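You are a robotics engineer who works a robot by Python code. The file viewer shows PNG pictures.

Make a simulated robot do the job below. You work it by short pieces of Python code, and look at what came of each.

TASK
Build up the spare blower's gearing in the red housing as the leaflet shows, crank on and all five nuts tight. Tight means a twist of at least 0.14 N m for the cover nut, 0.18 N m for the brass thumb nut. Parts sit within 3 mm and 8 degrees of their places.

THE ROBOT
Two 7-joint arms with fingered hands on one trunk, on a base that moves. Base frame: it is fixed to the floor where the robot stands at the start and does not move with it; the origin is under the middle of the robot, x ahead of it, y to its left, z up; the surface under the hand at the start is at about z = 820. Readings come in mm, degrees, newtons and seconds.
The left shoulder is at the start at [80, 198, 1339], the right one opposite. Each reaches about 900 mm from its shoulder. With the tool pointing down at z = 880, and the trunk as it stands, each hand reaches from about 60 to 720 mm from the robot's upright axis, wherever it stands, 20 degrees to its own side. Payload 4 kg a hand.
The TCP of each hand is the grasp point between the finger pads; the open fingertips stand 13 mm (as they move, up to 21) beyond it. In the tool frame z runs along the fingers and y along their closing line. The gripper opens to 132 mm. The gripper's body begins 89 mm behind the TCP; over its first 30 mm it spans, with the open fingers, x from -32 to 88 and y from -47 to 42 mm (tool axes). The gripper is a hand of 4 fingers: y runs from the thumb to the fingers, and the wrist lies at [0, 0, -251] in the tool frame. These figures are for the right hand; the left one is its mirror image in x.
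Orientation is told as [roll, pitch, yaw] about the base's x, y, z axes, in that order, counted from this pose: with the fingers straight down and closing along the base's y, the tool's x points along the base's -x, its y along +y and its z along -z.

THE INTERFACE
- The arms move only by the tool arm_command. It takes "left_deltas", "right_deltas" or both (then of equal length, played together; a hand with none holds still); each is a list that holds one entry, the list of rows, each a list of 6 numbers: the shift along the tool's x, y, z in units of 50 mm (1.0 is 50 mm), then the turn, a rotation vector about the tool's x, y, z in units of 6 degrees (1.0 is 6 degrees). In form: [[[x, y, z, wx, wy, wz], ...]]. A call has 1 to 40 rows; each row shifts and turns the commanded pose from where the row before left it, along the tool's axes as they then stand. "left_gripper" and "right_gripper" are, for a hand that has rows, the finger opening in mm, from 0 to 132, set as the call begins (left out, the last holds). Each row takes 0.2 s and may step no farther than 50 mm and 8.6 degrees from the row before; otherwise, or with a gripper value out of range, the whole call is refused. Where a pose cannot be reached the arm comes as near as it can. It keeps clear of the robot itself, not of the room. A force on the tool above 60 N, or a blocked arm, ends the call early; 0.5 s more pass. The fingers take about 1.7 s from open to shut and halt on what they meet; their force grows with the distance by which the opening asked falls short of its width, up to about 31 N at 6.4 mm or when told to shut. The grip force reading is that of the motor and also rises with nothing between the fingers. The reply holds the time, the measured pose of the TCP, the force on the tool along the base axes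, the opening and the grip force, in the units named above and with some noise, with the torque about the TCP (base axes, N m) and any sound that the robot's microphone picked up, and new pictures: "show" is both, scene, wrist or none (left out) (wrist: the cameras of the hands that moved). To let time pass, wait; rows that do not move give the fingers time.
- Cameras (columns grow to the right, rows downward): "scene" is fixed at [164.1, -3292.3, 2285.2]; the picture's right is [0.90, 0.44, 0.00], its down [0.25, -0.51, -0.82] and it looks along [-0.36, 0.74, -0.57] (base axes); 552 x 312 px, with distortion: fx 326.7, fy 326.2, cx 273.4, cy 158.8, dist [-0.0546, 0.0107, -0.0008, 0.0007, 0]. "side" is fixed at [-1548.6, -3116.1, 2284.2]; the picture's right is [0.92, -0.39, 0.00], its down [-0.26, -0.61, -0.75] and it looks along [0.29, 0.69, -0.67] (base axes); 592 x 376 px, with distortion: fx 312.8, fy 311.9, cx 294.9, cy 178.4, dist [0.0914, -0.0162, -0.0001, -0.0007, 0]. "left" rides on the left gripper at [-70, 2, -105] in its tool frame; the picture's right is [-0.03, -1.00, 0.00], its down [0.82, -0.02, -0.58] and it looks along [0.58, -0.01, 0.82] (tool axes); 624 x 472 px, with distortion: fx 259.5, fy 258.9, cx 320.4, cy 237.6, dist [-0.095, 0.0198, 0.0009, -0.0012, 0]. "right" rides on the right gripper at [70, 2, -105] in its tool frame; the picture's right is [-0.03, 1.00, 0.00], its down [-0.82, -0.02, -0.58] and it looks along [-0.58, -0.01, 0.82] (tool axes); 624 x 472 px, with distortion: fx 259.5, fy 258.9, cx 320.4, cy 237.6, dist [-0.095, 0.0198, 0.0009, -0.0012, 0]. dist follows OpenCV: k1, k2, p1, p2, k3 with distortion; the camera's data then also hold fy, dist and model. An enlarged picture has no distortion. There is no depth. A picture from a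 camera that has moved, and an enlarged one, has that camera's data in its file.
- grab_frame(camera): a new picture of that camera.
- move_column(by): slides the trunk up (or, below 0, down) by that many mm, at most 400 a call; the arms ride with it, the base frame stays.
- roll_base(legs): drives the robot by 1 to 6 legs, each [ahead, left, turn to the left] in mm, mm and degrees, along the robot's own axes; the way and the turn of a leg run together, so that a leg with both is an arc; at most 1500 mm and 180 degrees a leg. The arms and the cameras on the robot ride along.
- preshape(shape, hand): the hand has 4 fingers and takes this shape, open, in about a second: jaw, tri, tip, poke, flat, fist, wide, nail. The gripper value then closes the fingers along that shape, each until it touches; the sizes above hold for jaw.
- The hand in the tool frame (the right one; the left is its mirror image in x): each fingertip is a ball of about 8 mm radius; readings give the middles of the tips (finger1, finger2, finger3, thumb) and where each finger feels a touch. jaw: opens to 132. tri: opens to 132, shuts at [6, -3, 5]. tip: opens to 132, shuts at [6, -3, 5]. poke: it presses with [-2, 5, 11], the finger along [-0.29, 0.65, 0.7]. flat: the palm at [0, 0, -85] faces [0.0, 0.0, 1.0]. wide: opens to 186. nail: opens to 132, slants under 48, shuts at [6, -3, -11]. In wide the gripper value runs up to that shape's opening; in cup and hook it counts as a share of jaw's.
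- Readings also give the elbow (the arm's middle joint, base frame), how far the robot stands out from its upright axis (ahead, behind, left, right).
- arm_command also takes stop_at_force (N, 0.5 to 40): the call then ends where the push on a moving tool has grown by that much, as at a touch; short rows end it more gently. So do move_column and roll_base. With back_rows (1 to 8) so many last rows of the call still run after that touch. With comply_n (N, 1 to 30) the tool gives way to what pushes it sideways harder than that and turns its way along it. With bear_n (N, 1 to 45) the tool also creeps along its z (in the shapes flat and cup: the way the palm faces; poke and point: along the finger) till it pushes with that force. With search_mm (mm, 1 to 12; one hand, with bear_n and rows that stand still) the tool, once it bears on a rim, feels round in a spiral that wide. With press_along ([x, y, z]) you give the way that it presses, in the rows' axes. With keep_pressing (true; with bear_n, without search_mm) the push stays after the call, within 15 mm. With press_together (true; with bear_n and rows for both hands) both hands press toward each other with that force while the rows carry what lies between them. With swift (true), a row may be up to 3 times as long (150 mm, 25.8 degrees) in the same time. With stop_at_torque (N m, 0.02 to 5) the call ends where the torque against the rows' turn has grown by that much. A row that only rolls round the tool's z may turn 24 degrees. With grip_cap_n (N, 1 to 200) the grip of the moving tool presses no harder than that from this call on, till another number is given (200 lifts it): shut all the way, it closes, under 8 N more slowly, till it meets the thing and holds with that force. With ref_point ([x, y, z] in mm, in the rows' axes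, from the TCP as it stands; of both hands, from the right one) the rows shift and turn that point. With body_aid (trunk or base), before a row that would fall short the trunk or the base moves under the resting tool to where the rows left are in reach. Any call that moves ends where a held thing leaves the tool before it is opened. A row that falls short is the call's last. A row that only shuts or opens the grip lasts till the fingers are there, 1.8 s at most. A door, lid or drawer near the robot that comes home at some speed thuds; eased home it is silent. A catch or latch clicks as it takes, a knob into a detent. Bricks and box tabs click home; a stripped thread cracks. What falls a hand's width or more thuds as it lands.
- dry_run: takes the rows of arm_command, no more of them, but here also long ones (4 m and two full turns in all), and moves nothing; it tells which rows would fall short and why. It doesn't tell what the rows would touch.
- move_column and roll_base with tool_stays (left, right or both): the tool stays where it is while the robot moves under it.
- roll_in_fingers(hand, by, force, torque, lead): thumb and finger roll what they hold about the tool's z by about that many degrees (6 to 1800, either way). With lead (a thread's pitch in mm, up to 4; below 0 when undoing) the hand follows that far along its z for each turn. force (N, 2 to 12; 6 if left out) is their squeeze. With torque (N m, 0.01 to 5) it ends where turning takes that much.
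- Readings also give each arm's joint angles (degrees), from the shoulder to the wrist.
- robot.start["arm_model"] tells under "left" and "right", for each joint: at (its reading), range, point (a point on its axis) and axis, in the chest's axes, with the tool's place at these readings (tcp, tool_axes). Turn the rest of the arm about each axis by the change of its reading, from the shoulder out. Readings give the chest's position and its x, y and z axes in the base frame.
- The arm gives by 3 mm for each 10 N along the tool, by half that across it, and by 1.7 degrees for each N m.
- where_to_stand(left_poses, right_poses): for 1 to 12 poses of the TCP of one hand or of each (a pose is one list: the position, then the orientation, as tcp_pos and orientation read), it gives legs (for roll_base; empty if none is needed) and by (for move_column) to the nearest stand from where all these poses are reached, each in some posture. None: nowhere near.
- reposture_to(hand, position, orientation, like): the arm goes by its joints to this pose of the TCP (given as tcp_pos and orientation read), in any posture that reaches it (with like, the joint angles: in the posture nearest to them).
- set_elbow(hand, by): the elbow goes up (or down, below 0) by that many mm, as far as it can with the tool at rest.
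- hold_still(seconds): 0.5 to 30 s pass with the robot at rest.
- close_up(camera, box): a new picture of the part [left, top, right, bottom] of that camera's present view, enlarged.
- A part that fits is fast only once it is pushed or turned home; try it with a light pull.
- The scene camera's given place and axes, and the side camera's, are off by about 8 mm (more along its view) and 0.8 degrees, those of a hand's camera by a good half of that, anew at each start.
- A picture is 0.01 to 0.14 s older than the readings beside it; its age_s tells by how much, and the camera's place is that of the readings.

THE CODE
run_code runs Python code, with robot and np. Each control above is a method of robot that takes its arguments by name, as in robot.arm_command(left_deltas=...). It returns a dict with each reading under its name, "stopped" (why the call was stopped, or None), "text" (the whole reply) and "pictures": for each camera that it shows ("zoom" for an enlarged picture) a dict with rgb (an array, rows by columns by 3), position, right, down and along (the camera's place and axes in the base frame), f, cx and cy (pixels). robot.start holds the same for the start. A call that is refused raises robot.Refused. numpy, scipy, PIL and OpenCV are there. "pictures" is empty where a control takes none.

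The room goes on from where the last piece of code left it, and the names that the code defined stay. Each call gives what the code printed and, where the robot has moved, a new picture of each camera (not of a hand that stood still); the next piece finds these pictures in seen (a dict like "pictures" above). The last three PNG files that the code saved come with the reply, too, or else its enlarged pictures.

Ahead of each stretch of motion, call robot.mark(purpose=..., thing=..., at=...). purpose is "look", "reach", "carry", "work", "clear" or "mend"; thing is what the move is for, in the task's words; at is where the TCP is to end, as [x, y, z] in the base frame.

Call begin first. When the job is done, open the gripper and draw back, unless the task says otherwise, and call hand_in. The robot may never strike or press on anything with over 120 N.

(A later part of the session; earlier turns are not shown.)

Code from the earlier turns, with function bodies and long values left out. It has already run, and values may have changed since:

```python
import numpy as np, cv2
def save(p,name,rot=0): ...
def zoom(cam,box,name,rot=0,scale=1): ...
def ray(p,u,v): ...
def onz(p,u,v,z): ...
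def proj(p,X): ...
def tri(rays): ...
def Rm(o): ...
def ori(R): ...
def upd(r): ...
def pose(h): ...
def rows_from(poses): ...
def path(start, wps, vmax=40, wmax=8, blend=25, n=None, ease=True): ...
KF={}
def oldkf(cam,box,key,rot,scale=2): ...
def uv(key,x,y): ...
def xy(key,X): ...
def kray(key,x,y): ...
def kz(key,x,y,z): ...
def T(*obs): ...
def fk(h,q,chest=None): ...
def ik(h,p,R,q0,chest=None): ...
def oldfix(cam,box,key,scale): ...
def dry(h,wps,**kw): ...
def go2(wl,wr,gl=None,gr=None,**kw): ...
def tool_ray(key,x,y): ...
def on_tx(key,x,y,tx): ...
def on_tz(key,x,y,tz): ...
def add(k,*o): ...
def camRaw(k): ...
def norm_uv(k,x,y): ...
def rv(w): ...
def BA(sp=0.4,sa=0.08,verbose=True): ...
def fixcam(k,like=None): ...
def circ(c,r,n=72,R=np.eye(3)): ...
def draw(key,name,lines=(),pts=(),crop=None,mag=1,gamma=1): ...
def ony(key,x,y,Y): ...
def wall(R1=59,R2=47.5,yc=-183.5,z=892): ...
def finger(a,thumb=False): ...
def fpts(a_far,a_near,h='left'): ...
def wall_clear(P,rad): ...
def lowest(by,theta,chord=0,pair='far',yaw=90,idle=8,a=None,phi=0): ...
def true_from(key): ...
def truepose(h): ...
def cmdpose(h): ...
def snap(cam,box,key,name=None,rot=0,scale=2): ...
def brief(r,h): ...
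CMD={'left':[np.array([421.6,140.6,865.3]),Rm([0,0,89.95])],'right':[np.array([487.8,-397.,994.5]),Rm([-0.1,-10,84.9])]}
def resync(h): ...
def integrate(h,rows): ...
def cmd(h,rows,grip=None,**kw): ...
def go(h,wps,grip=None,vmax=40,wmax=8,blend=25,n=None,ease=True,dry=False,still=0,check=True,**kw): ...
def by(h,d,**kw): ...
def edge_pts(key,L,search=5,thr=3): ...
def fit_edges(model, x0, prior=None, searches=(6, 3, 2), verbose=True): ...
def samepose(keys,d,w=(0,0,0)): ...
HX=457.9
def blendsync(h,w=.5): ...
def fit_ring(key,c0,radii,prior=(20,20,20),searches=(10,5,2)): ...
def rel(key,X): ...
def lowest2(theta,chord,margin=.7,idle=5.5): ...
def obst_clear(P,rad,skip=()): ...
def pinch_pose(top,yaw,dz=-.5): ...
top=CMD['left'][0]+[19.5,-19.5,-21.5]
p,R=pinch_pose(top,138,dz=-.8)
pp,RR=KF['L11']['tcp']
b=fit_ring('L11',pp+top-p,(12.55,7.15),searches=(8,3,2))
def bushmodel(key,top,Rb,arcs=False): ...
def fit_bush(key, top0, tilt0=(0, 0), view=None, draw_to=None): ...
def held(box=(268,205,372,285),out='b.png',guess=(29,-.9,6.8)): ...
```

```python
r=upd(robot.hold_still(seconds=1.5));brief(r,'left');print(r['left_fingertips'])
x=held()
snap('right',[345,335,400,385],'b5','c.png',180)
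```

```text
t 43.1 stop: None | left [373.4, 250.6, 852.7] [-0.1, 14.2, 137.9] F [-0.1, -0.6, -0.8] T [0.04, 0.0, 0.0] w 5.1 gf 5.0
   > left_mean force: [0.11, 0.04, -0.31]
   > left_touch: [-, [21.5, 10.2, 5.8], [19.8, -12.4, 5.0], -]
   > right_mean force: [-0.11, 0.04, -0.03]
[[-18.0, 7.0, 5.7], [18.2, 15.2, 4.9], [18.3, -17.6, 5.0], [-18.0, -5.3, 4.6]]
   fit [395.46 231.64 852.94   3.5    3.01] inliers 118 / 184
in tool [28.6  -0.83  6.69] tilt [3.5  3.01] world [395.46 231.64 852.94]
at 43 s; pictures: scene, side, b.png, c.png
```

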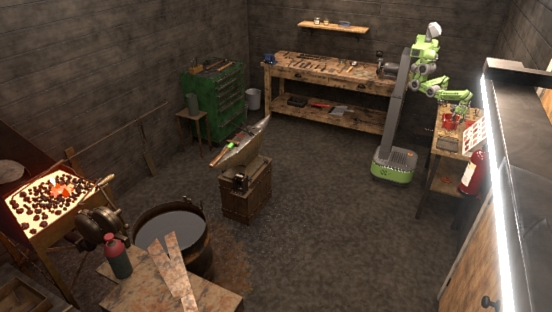

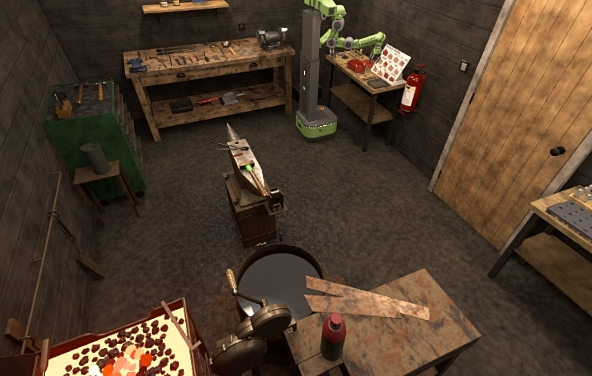

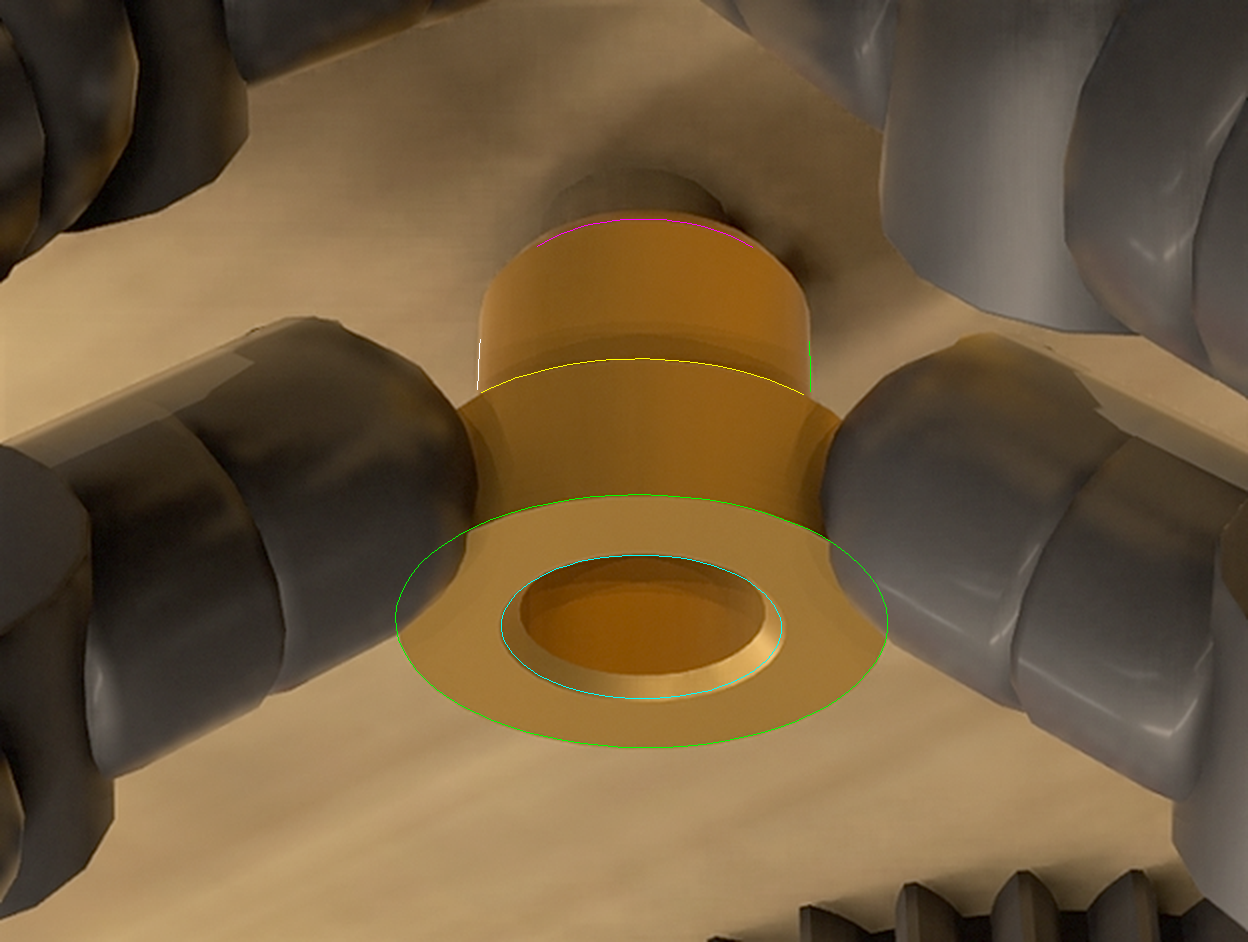

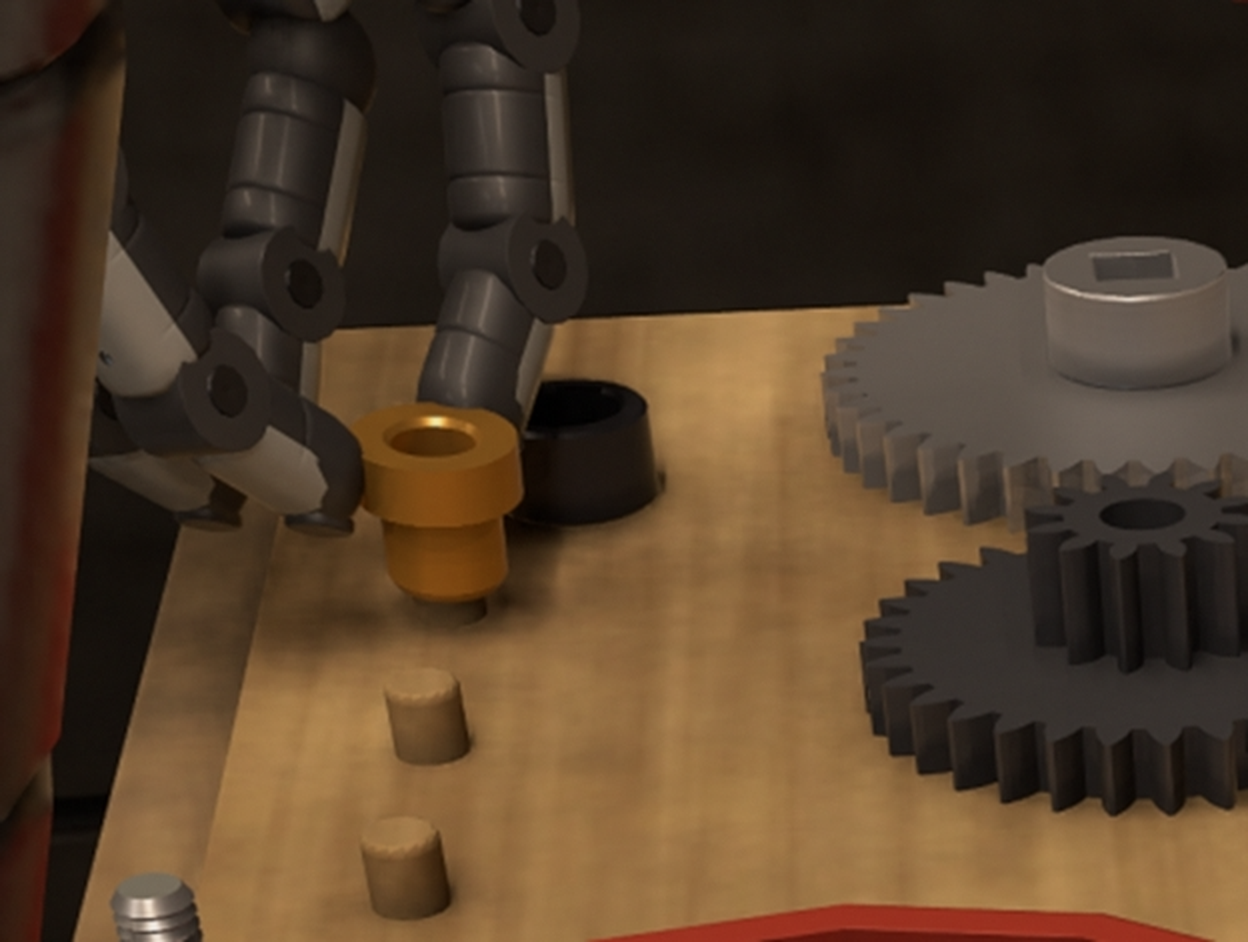

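```python
r=by('left',[0,0,8],vmax=6,still=2)
x=held(guess=(28.6,-.85,6.7))
```

```text
t 44.2 stop: None | left [373.6, 251.5, 859.6] [-0.1, 14.2, 137.9] F [-0.4, 0.3, -0.4] T [0.0, 0.01, 0.04] w 5.1 gf 5.1
   > left_mean force: [-0.03, -0.39, -0.05]
   > left_touch: [-, [21.1, 10.6, 6.8], [19.7, -12.5, 4.6], -]
   > right_mean force: [-0.43, -0.28, 0.24]
   cmd [373.05 251.5  861.24] [  0.  14. 138.] cam [372.86 252.15 860.06] tips [[-18.0, 7.0, 5.7], [18.2, 15.2, 4.9], [18.3, -17.6, 5.0], [-18.0, -5.3, 4.6]]
   fit [395.41 233.01 860.36   3.31   3.  ] inliers 128 / 181
in tool [28.75 -0.84  6.88] tilt [3.31 3.  ] world [395.41 233.01 860.36]
at 44 s; pictures: scene, left, side, b.png
```

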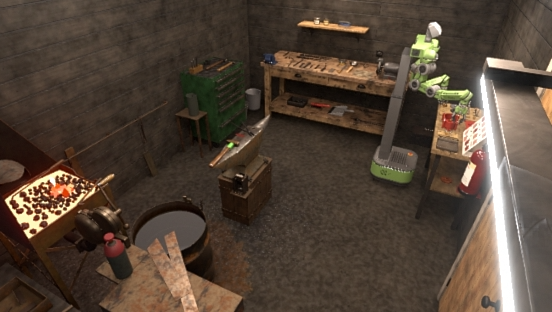

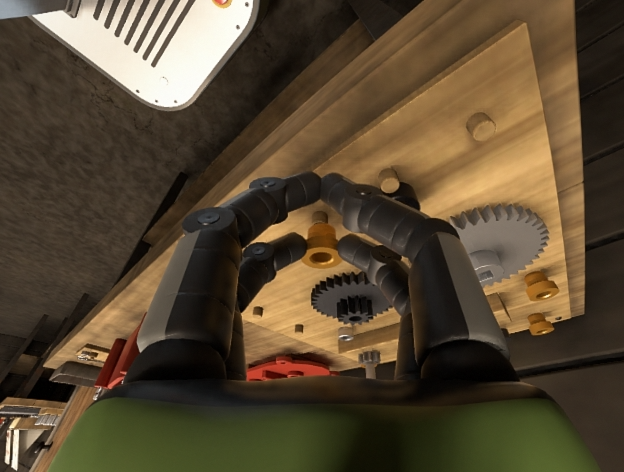

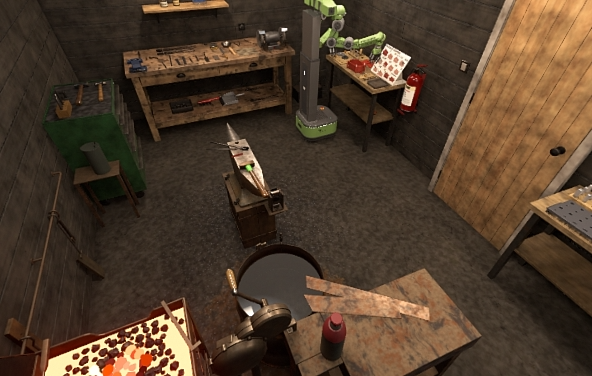

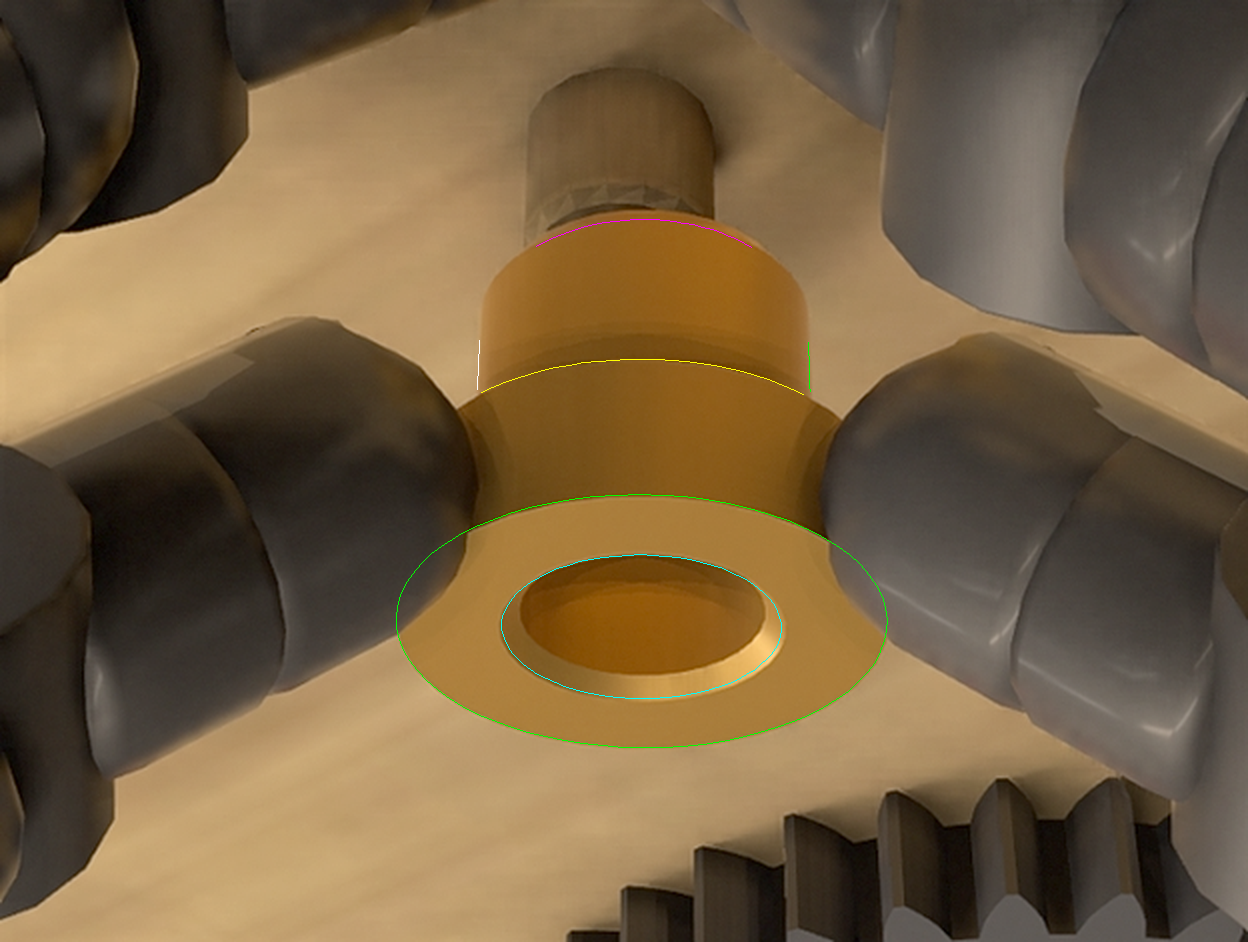

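```python
R3=rv([-4.44,.45,0])@rv([-14,0,0])@Rm([0,0,90]);tb=np.array([28.7,-.85,6.8])
def clear3(ztop,af=(15.2,17.6),an=6):
    p=np.array([HX,-210,ztop])-R3@tb;P,rad=fpts(16.4,an);P=P.copy();P[:84,1]-=1.2;P=P@R3.T+p
    b2=(np.hypot(np.maximum(np.hypot(P[:,0]-HX,P[:,1]+157.6)-12.5,0),np.maximum(P[:,2]-853.7,0))-rad).min()
    return p,round(wall_clear(P,rad).min(),1),round(b2,1)
for z in(890,880,876,874,872): print(z,clear3(z))
p3=clear3(884)[0]
c=CMD['left'][0]
r=go('left',[(c+[10,-5,35],None),([440,60,932],rv([0,0,20])@R3),([p3[0],p3[1]+25,932],R3),(p3+[0,0,18],R3),(p3,R3)],vmax=30,wmax=6,blend=18,still=4)
x=held(guess=(28.7,-.85,6.8))
snap('left',[230,90,410,310],'L12','a.png')
snap('right',[300,235,404,315],'b6','c.png',180)
```

```text
890 (array([ 457.04, -180.62,  887.38]), np.float64(9.0), np.float64(15.2))
880 (array([ 457.04, -180.62,  877.38]), np.float64(4.1), np.float64(5.2))
876 (array([ 457.04, -180.62,  873.38]), np.float64(2.7), np.float64(1.2))
874 (array([ 457.04, -180.62,  871.38]), np.float64(2.0), np.float64(-0.8))
872 (array([ 457.04, -180.62,  869.38]), np.float64(1.3), np.float64(-2.8))
t 48.9 stop: None | left [457.4, -181.2, 881.9] [0.4, 18.6, 90.2] F [0.2, -0.4, -0.1] T [-0.02, 0.01, -0.02] w 0.2 gf 5.1
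   > left_mean force: [0.43, -0.22, -0.27]
   > right_mean force: [-0.17, 0.19, 0.59]
   cmd [ 457.04 -180.62  881.38] [ 0.47 18.44 90.13] cam [ 457.61 -181.9   880.67] tips [[-18.3, 6.7, 6.2], [17.4, 4.7, 4.6], [18.3, -5.8, 5.3], [-18.3, -5.1, 5.8]]
   fit [ 458.7  -210.53  883.84    0.87    0.83] inliers 24 / 45
in tool [28.15 -0.96  6.11] tilt [0.87 0.83] world [ 458.7  -210.53  883.84]
at 49 s; pictures: scene, left, side, b.png, a.png, c.png
```

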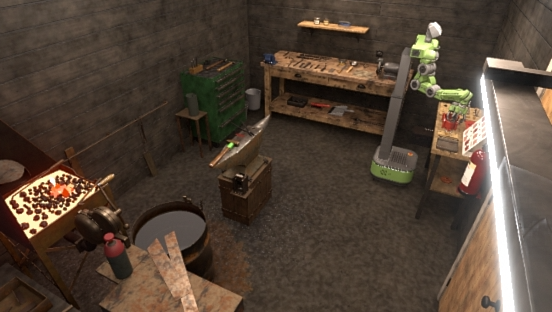

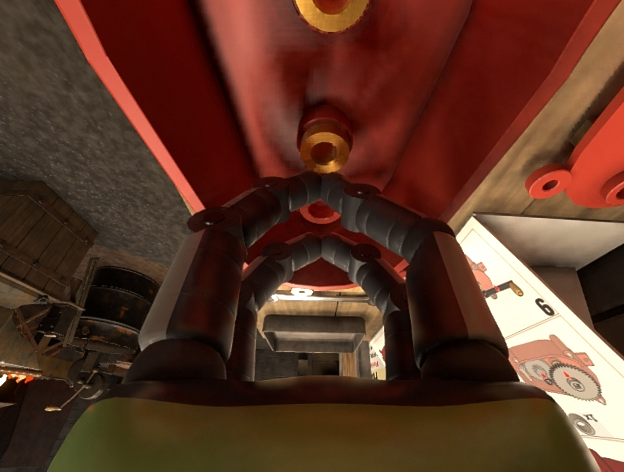

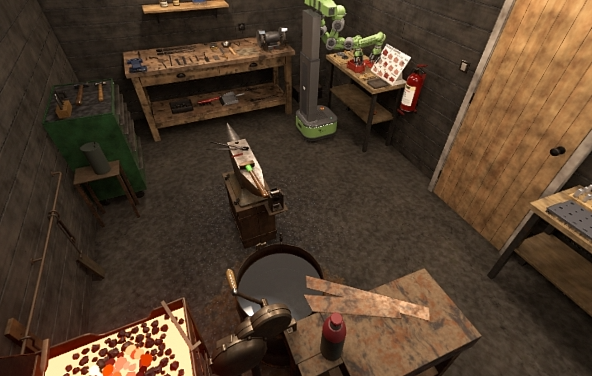

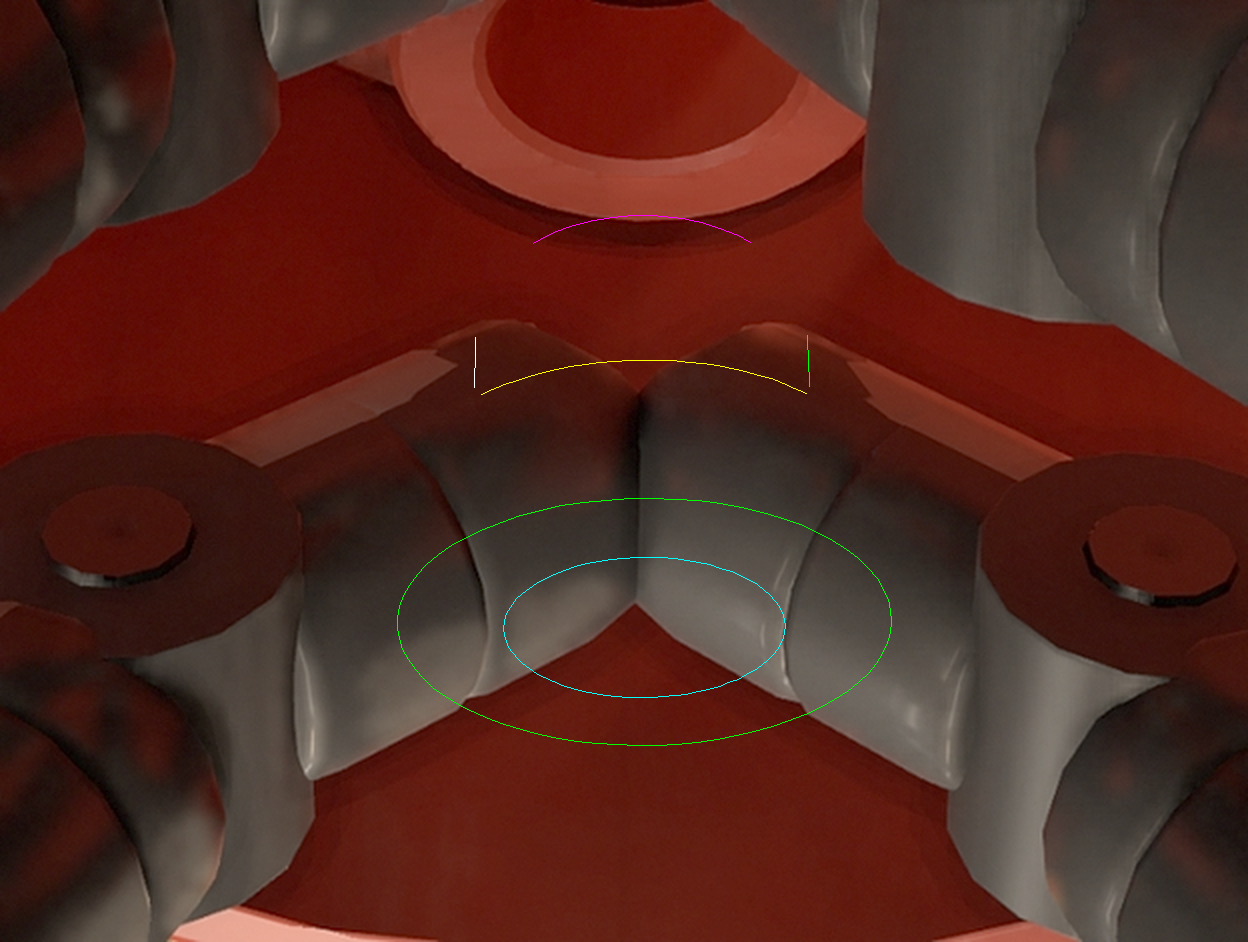

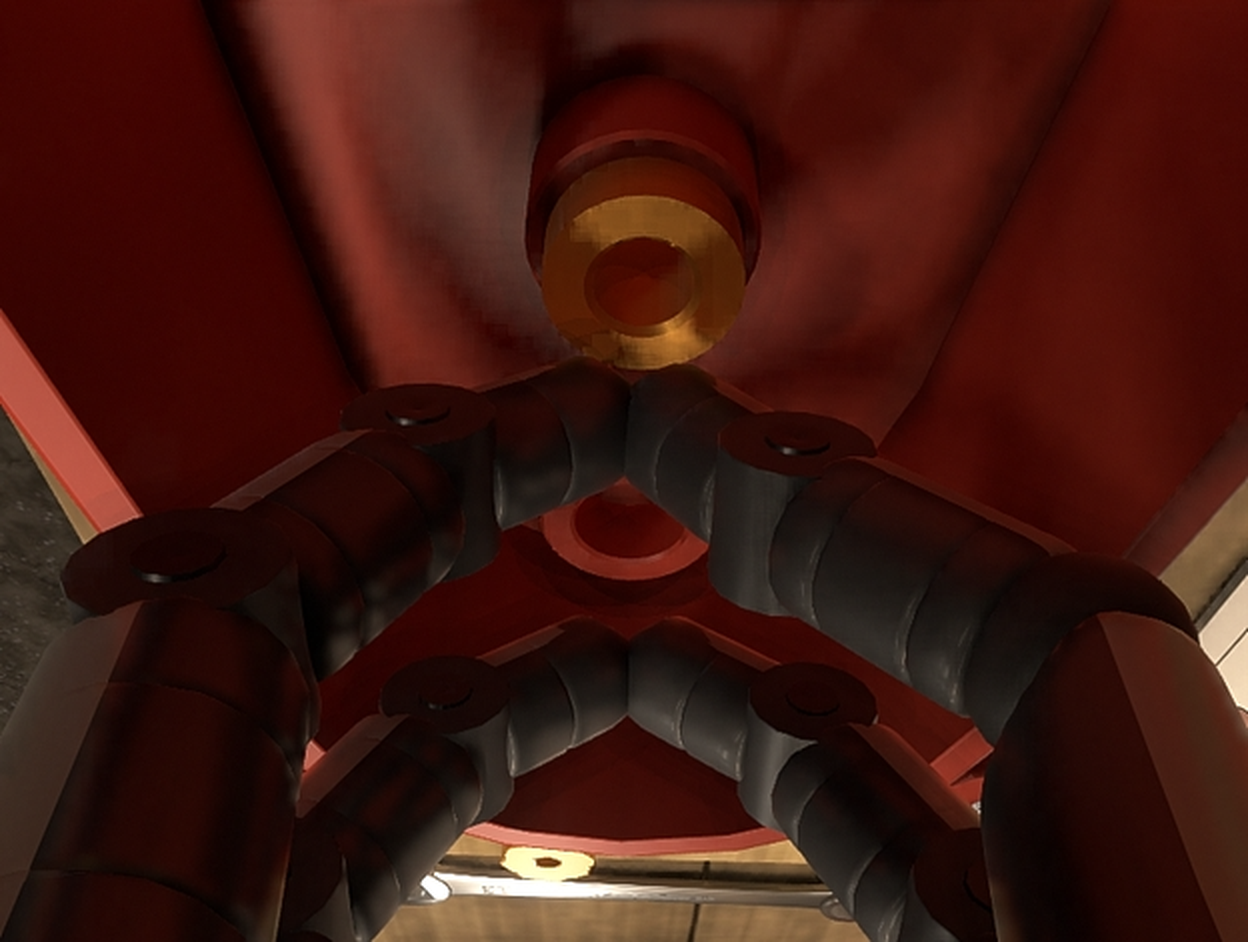

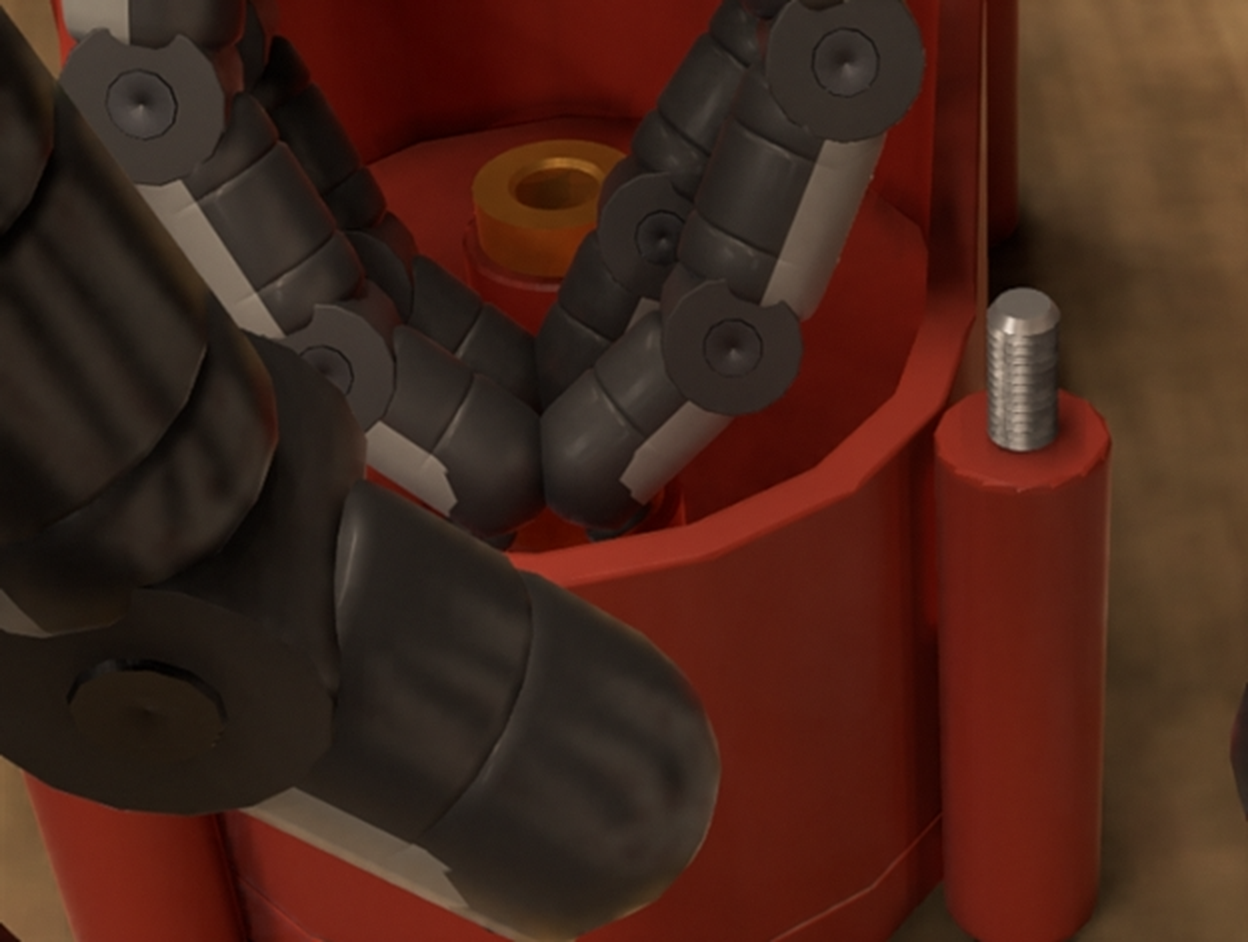

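```python
print(r['text'])
snap('side',[320,40,400,95],'sd2','a.png',0,2.5)
snap('scene',[426,92,486,150],'sc2','b.png',0,2.5)
snap('right',[200,200,480,400],'b7','c.png',180)
```

```text
t: 48.9
left_tcp_pos: [457.4, -181.2, 881.9]
left_orientation: [0.4, 18.6, 90.2]
left_wrist_force: [0.2, -0.4, -0.1]
left_mean force: [0.43, -0.22, -0.27]
left_ft_torque: [-0.02, 0.01, -0.02]
left_width: 0.2
left_finger_force: 5.1
left_shape: tip
left_fingertips: [[-18.3, 6.7, 6.2], [17.4, 4.7, 4.6], [18.3, -5.8, 5.3], [-18.3, -5.1, 5.8]]
left_joint angles: [-42.7, 8.4, 21.7, 80.9, 152.4, 121.1, 4.9]
left_elbow: [239.3, 102.0, 1046.9]
right_tcp_pos: [487.9, -397.3, 994.3]
right_orientation: [-0.1, -10.0, 84.9]
right_wrist_force: [-0.1, -0.5, 0.5]
right_mean force: [-0.17, 0.19, 0.59]
right_ft_torque: [-0.01, 0.01, -0.01]
right_width: 25.1
right_finger_force: 0.0
right_shape: jaw
right_fingertips: [[17.7, 21.2, 5.6], [-18.0, 21.3, 6.3], [-18.2, -20.0, 6.0], [18.2, -20.6, 4.7]]
right_joint angles: [35.1, -16.7, 91.9, 35.3, 124.7, 153.8, -91.2]
right_elbow: [235.5, -269.5, 1170.5]
left joints allow a turn about the tool's z of: [180.0, -160.0]
trunk travel left (down, up): [-751.0, 89.0]
robot x, y, heading: [55.2, -0.3, -0.2]
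stands out: [493.0, 275.0, 292.0, 514.0]
chest position: [57.5, -2.0, 1338.3]
chest axes: [[1.0, 0.0, -0.0018], [0.0, 1.0, 0.0014], [0.0018, -0.0014, 1.0]]
at 49 s; pictures: a.png, b.png, c.png
```

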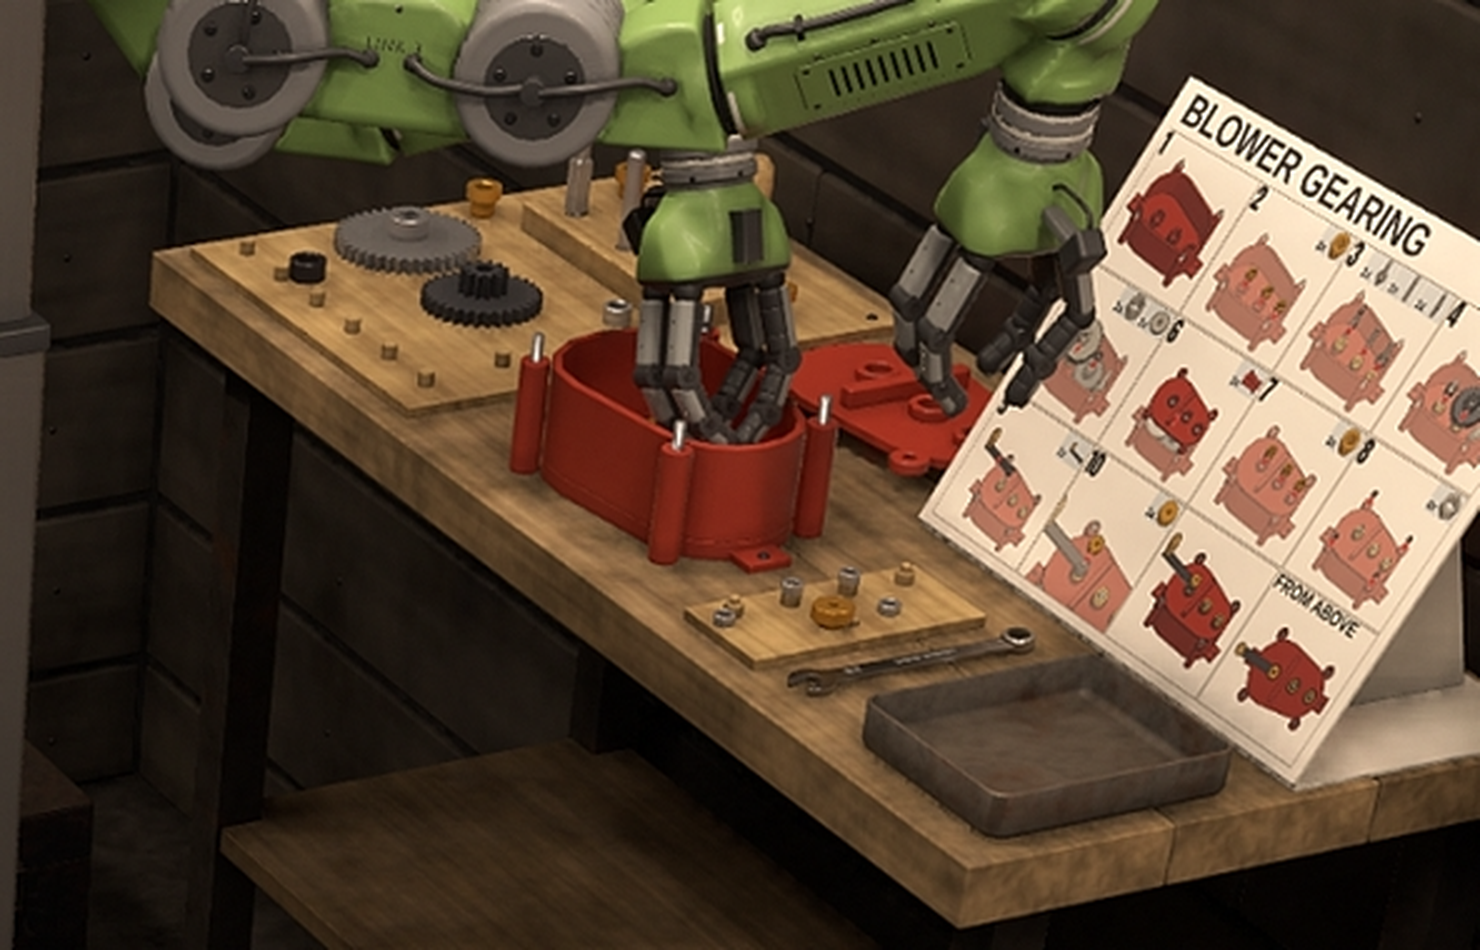

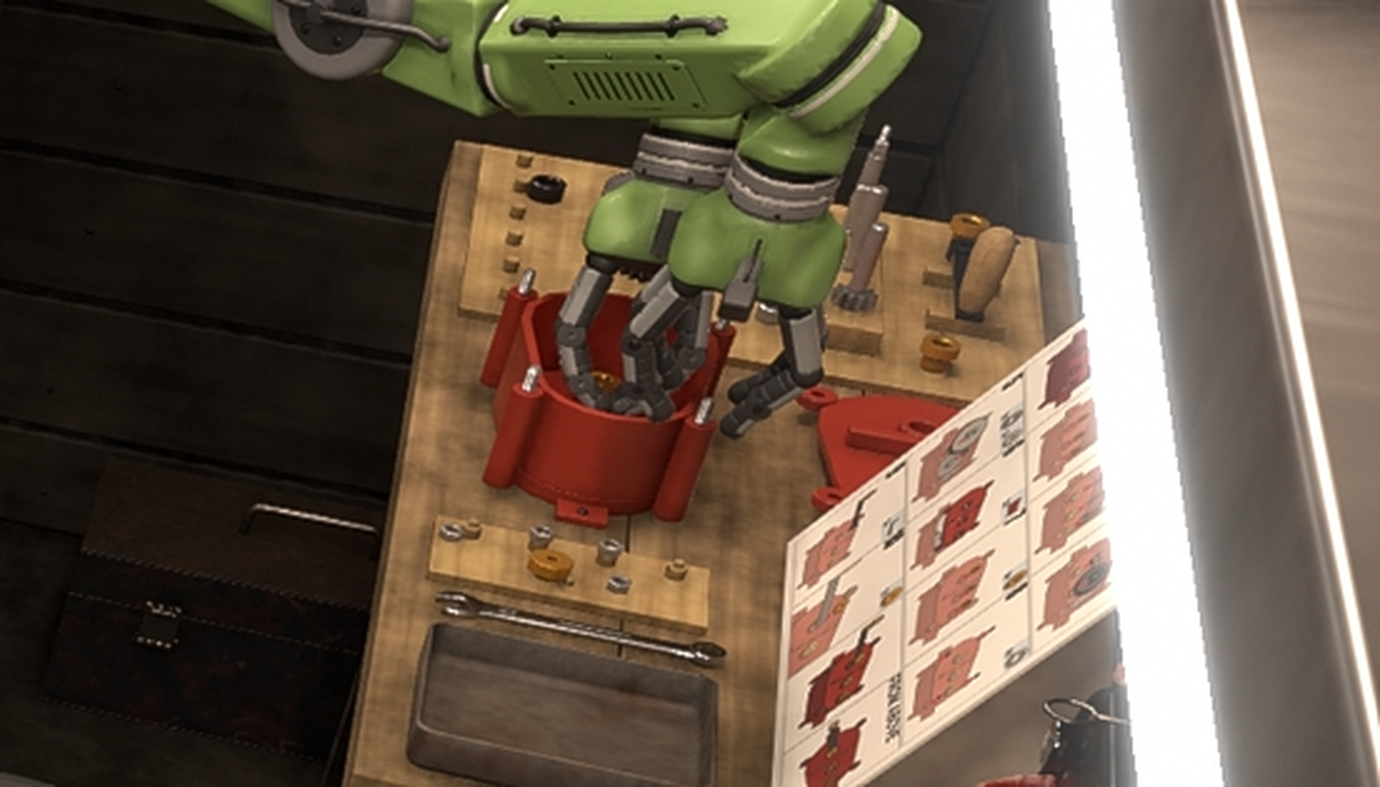

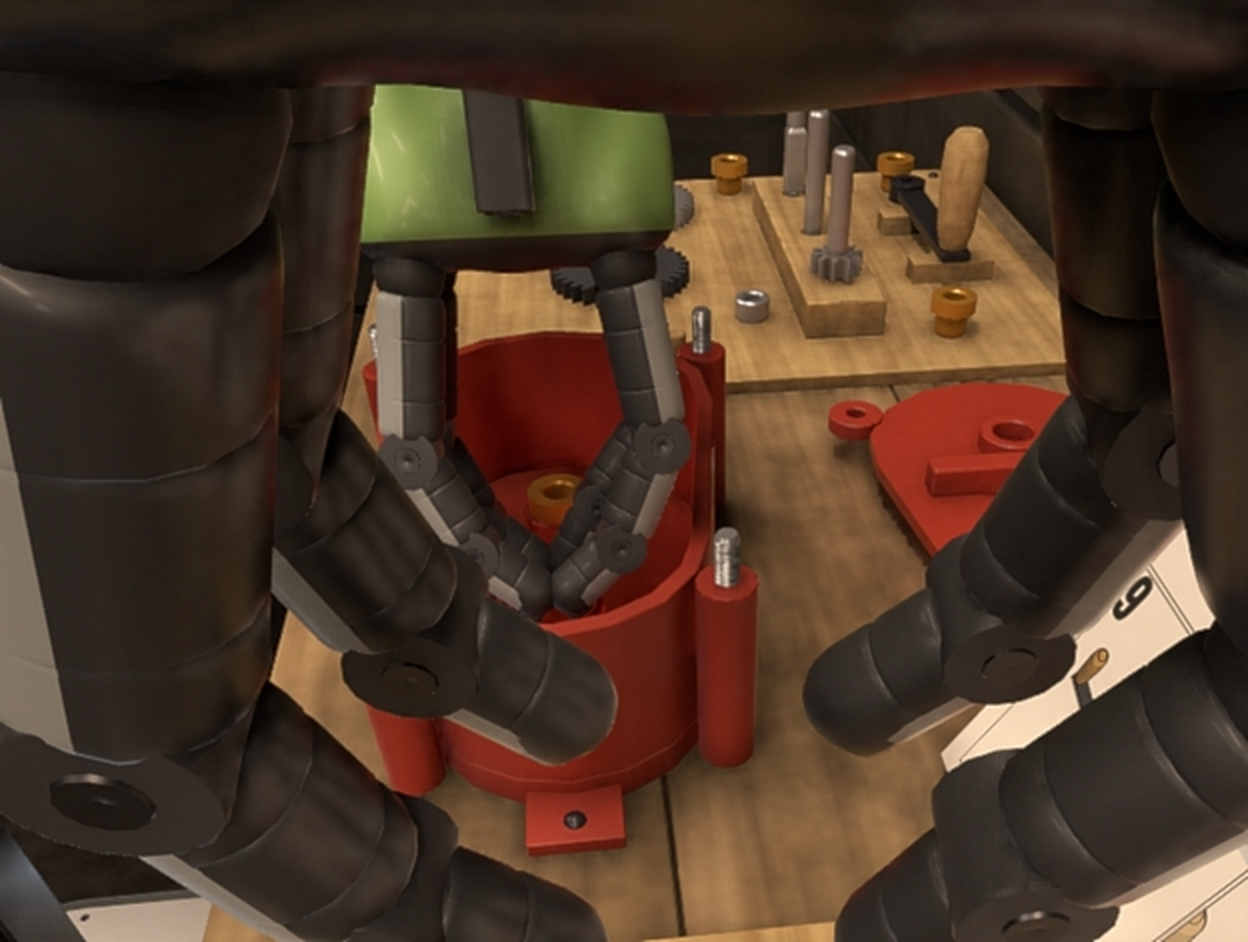

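```python
snap('left',[0,0,624,472],'L13','a.png',0)
snap('side',[285,85,405,165],'x','b.png',0,2.5)
snap('scene',[370,120,490,215],'x','c.png',0,2.5)
```

```text
at 49 s; pictures: a.png, b.png, c.png
```

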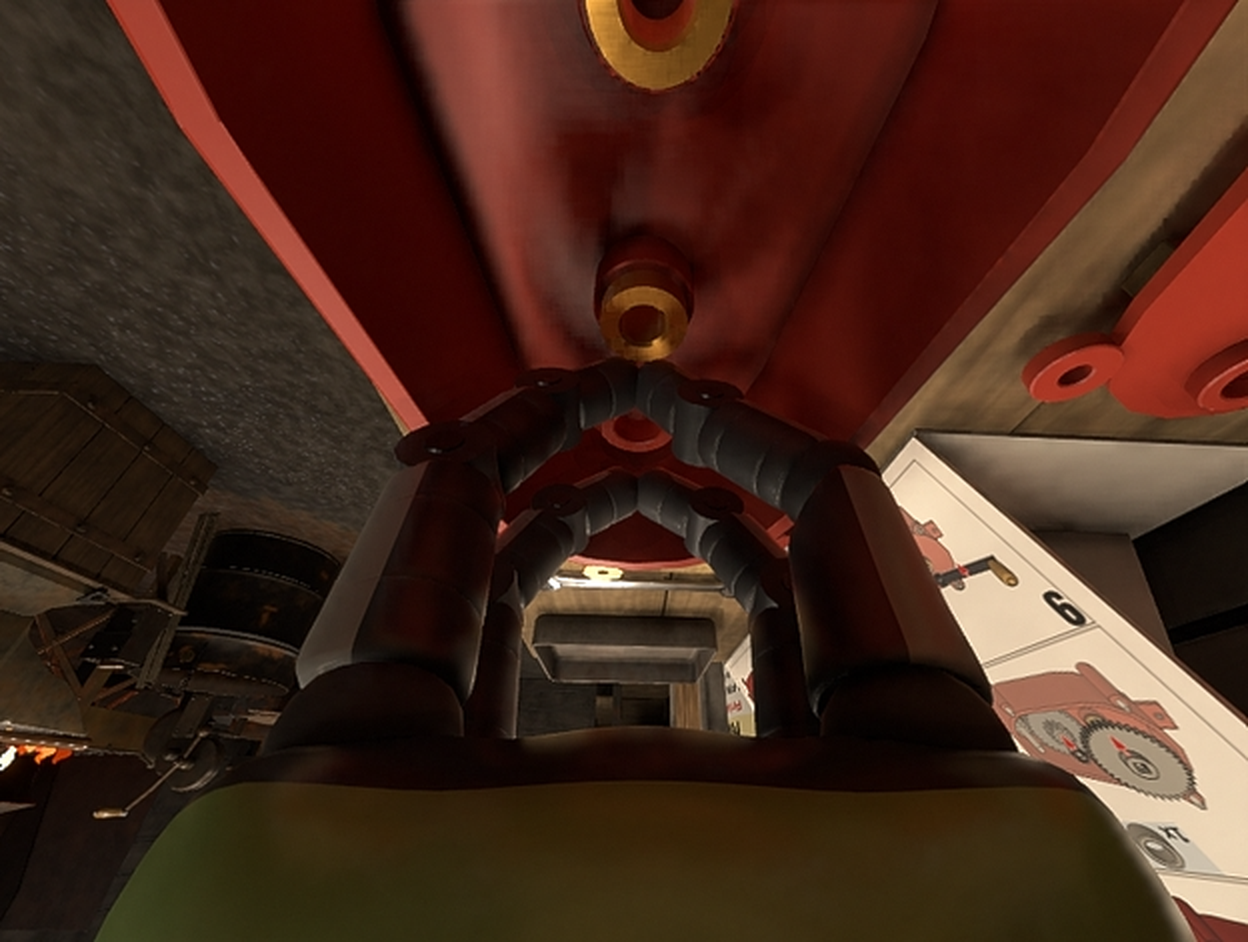

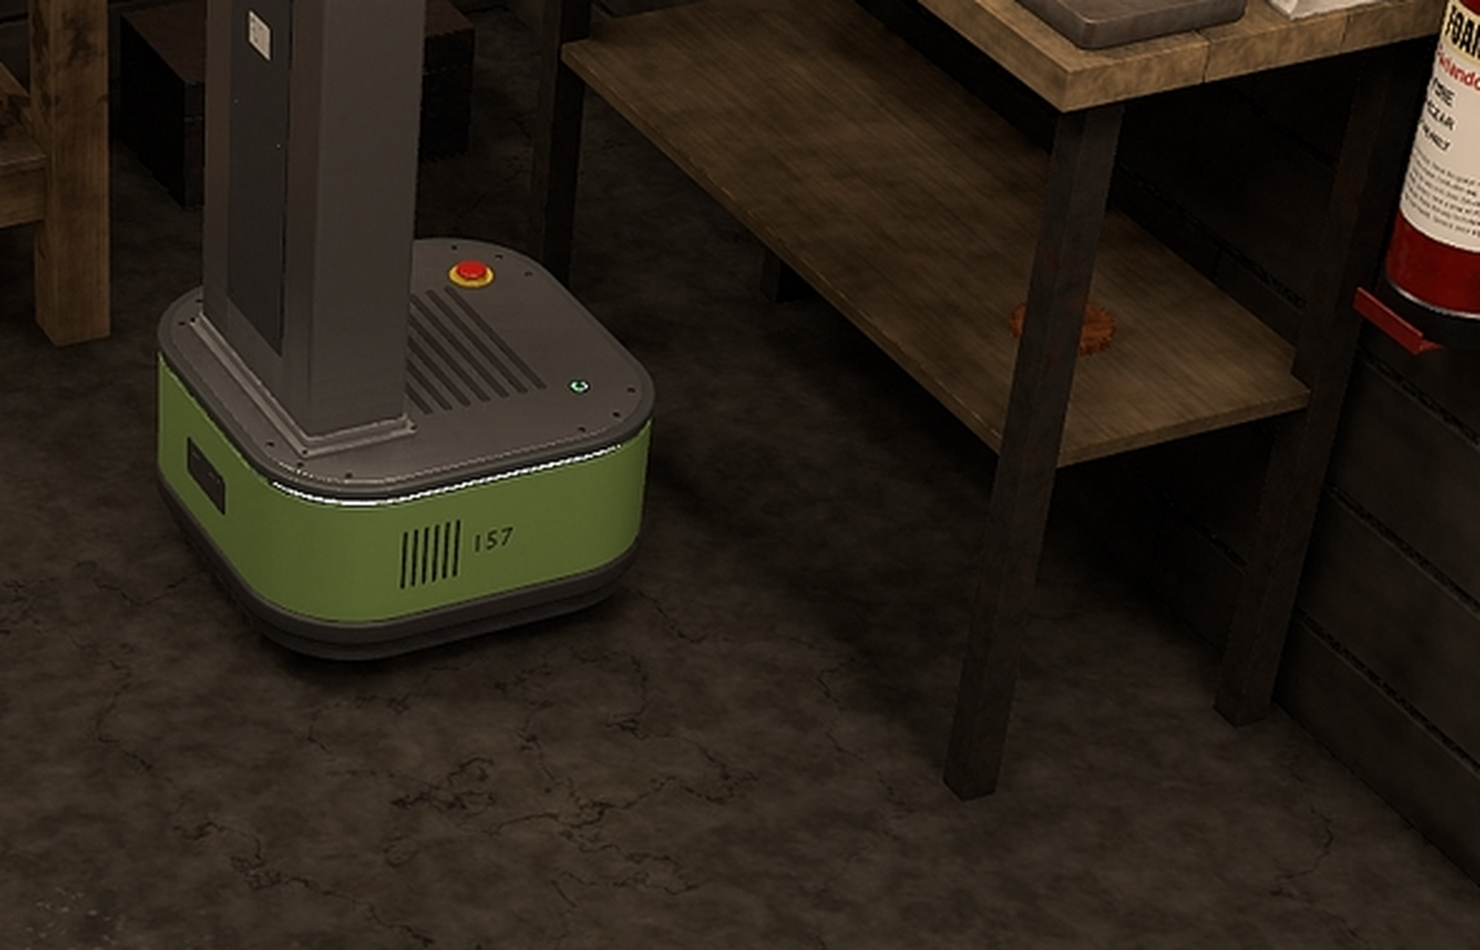

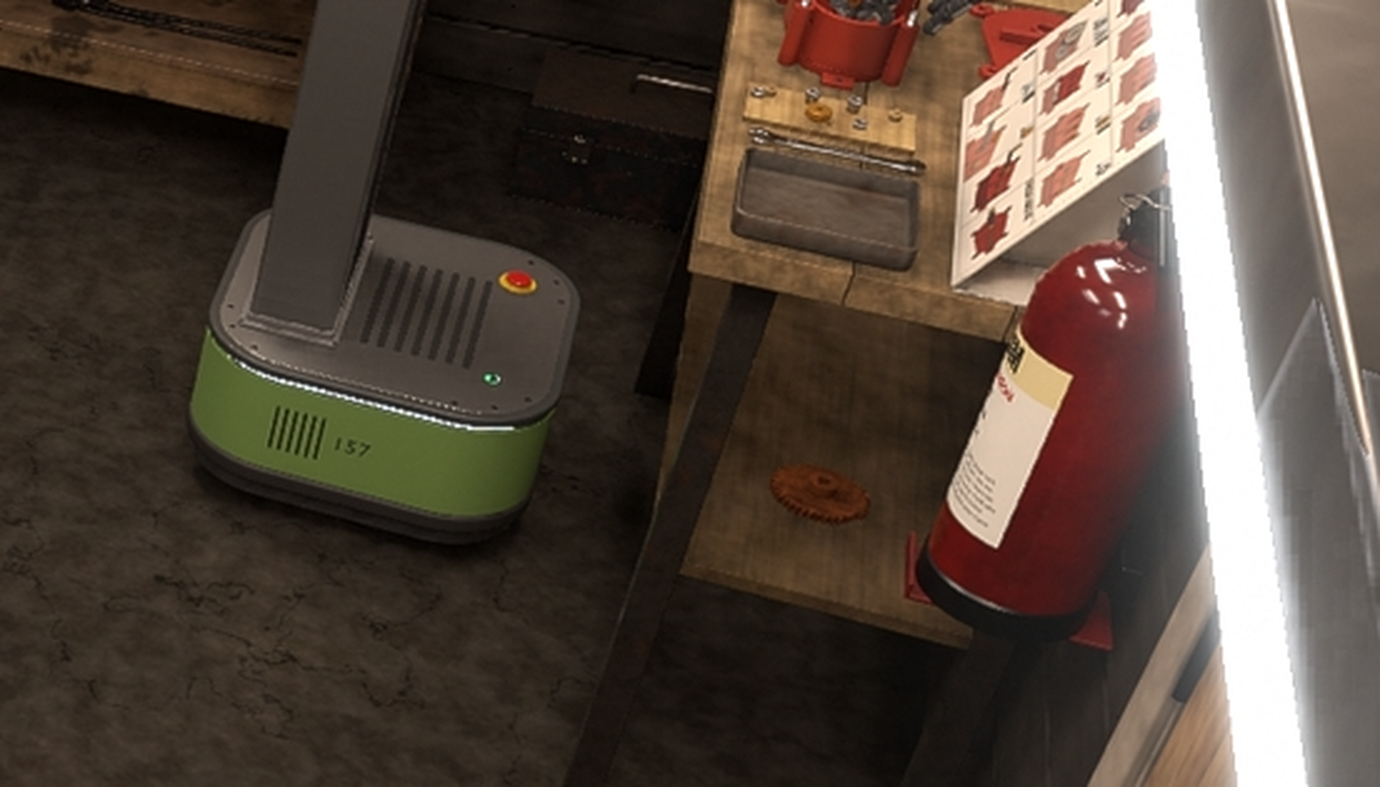

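```python
robot.mark(purpose='mend',thing='third brass bush, dropped on the way',at=[457,40,935])
r=go('left',[([457,-175,925],None),([457,40,935],[0,0,90])],grip=30,still=2)
snap('left',[60,0,580,390],'L14','a.png',0)
```

```text
t 51.0 stop: None | left [458.6, 38.8, 932.8] [0.0, 0.4, 90.2] F [-0.6, -0.1, 0.4] T [0.0, 0.0, -0.02] w 29.1 gf 0.0
   > left_mean force: [0.13, 0.52, 0.34]
   > right_mean force: [0.22, 0.32, -0.09]
   cmd [457.  40. 935.] [ 0.  0. 90.] cam [457.79  39.33 934.23] tips [[-18.0, 22.7, 5.2], [18.0, 22.9, 4.2], [18.3, -23.8, 6.0], [-18.3, -23.5, 4.8]]
at 51 s; pictures: scene, left, side, a.png
```

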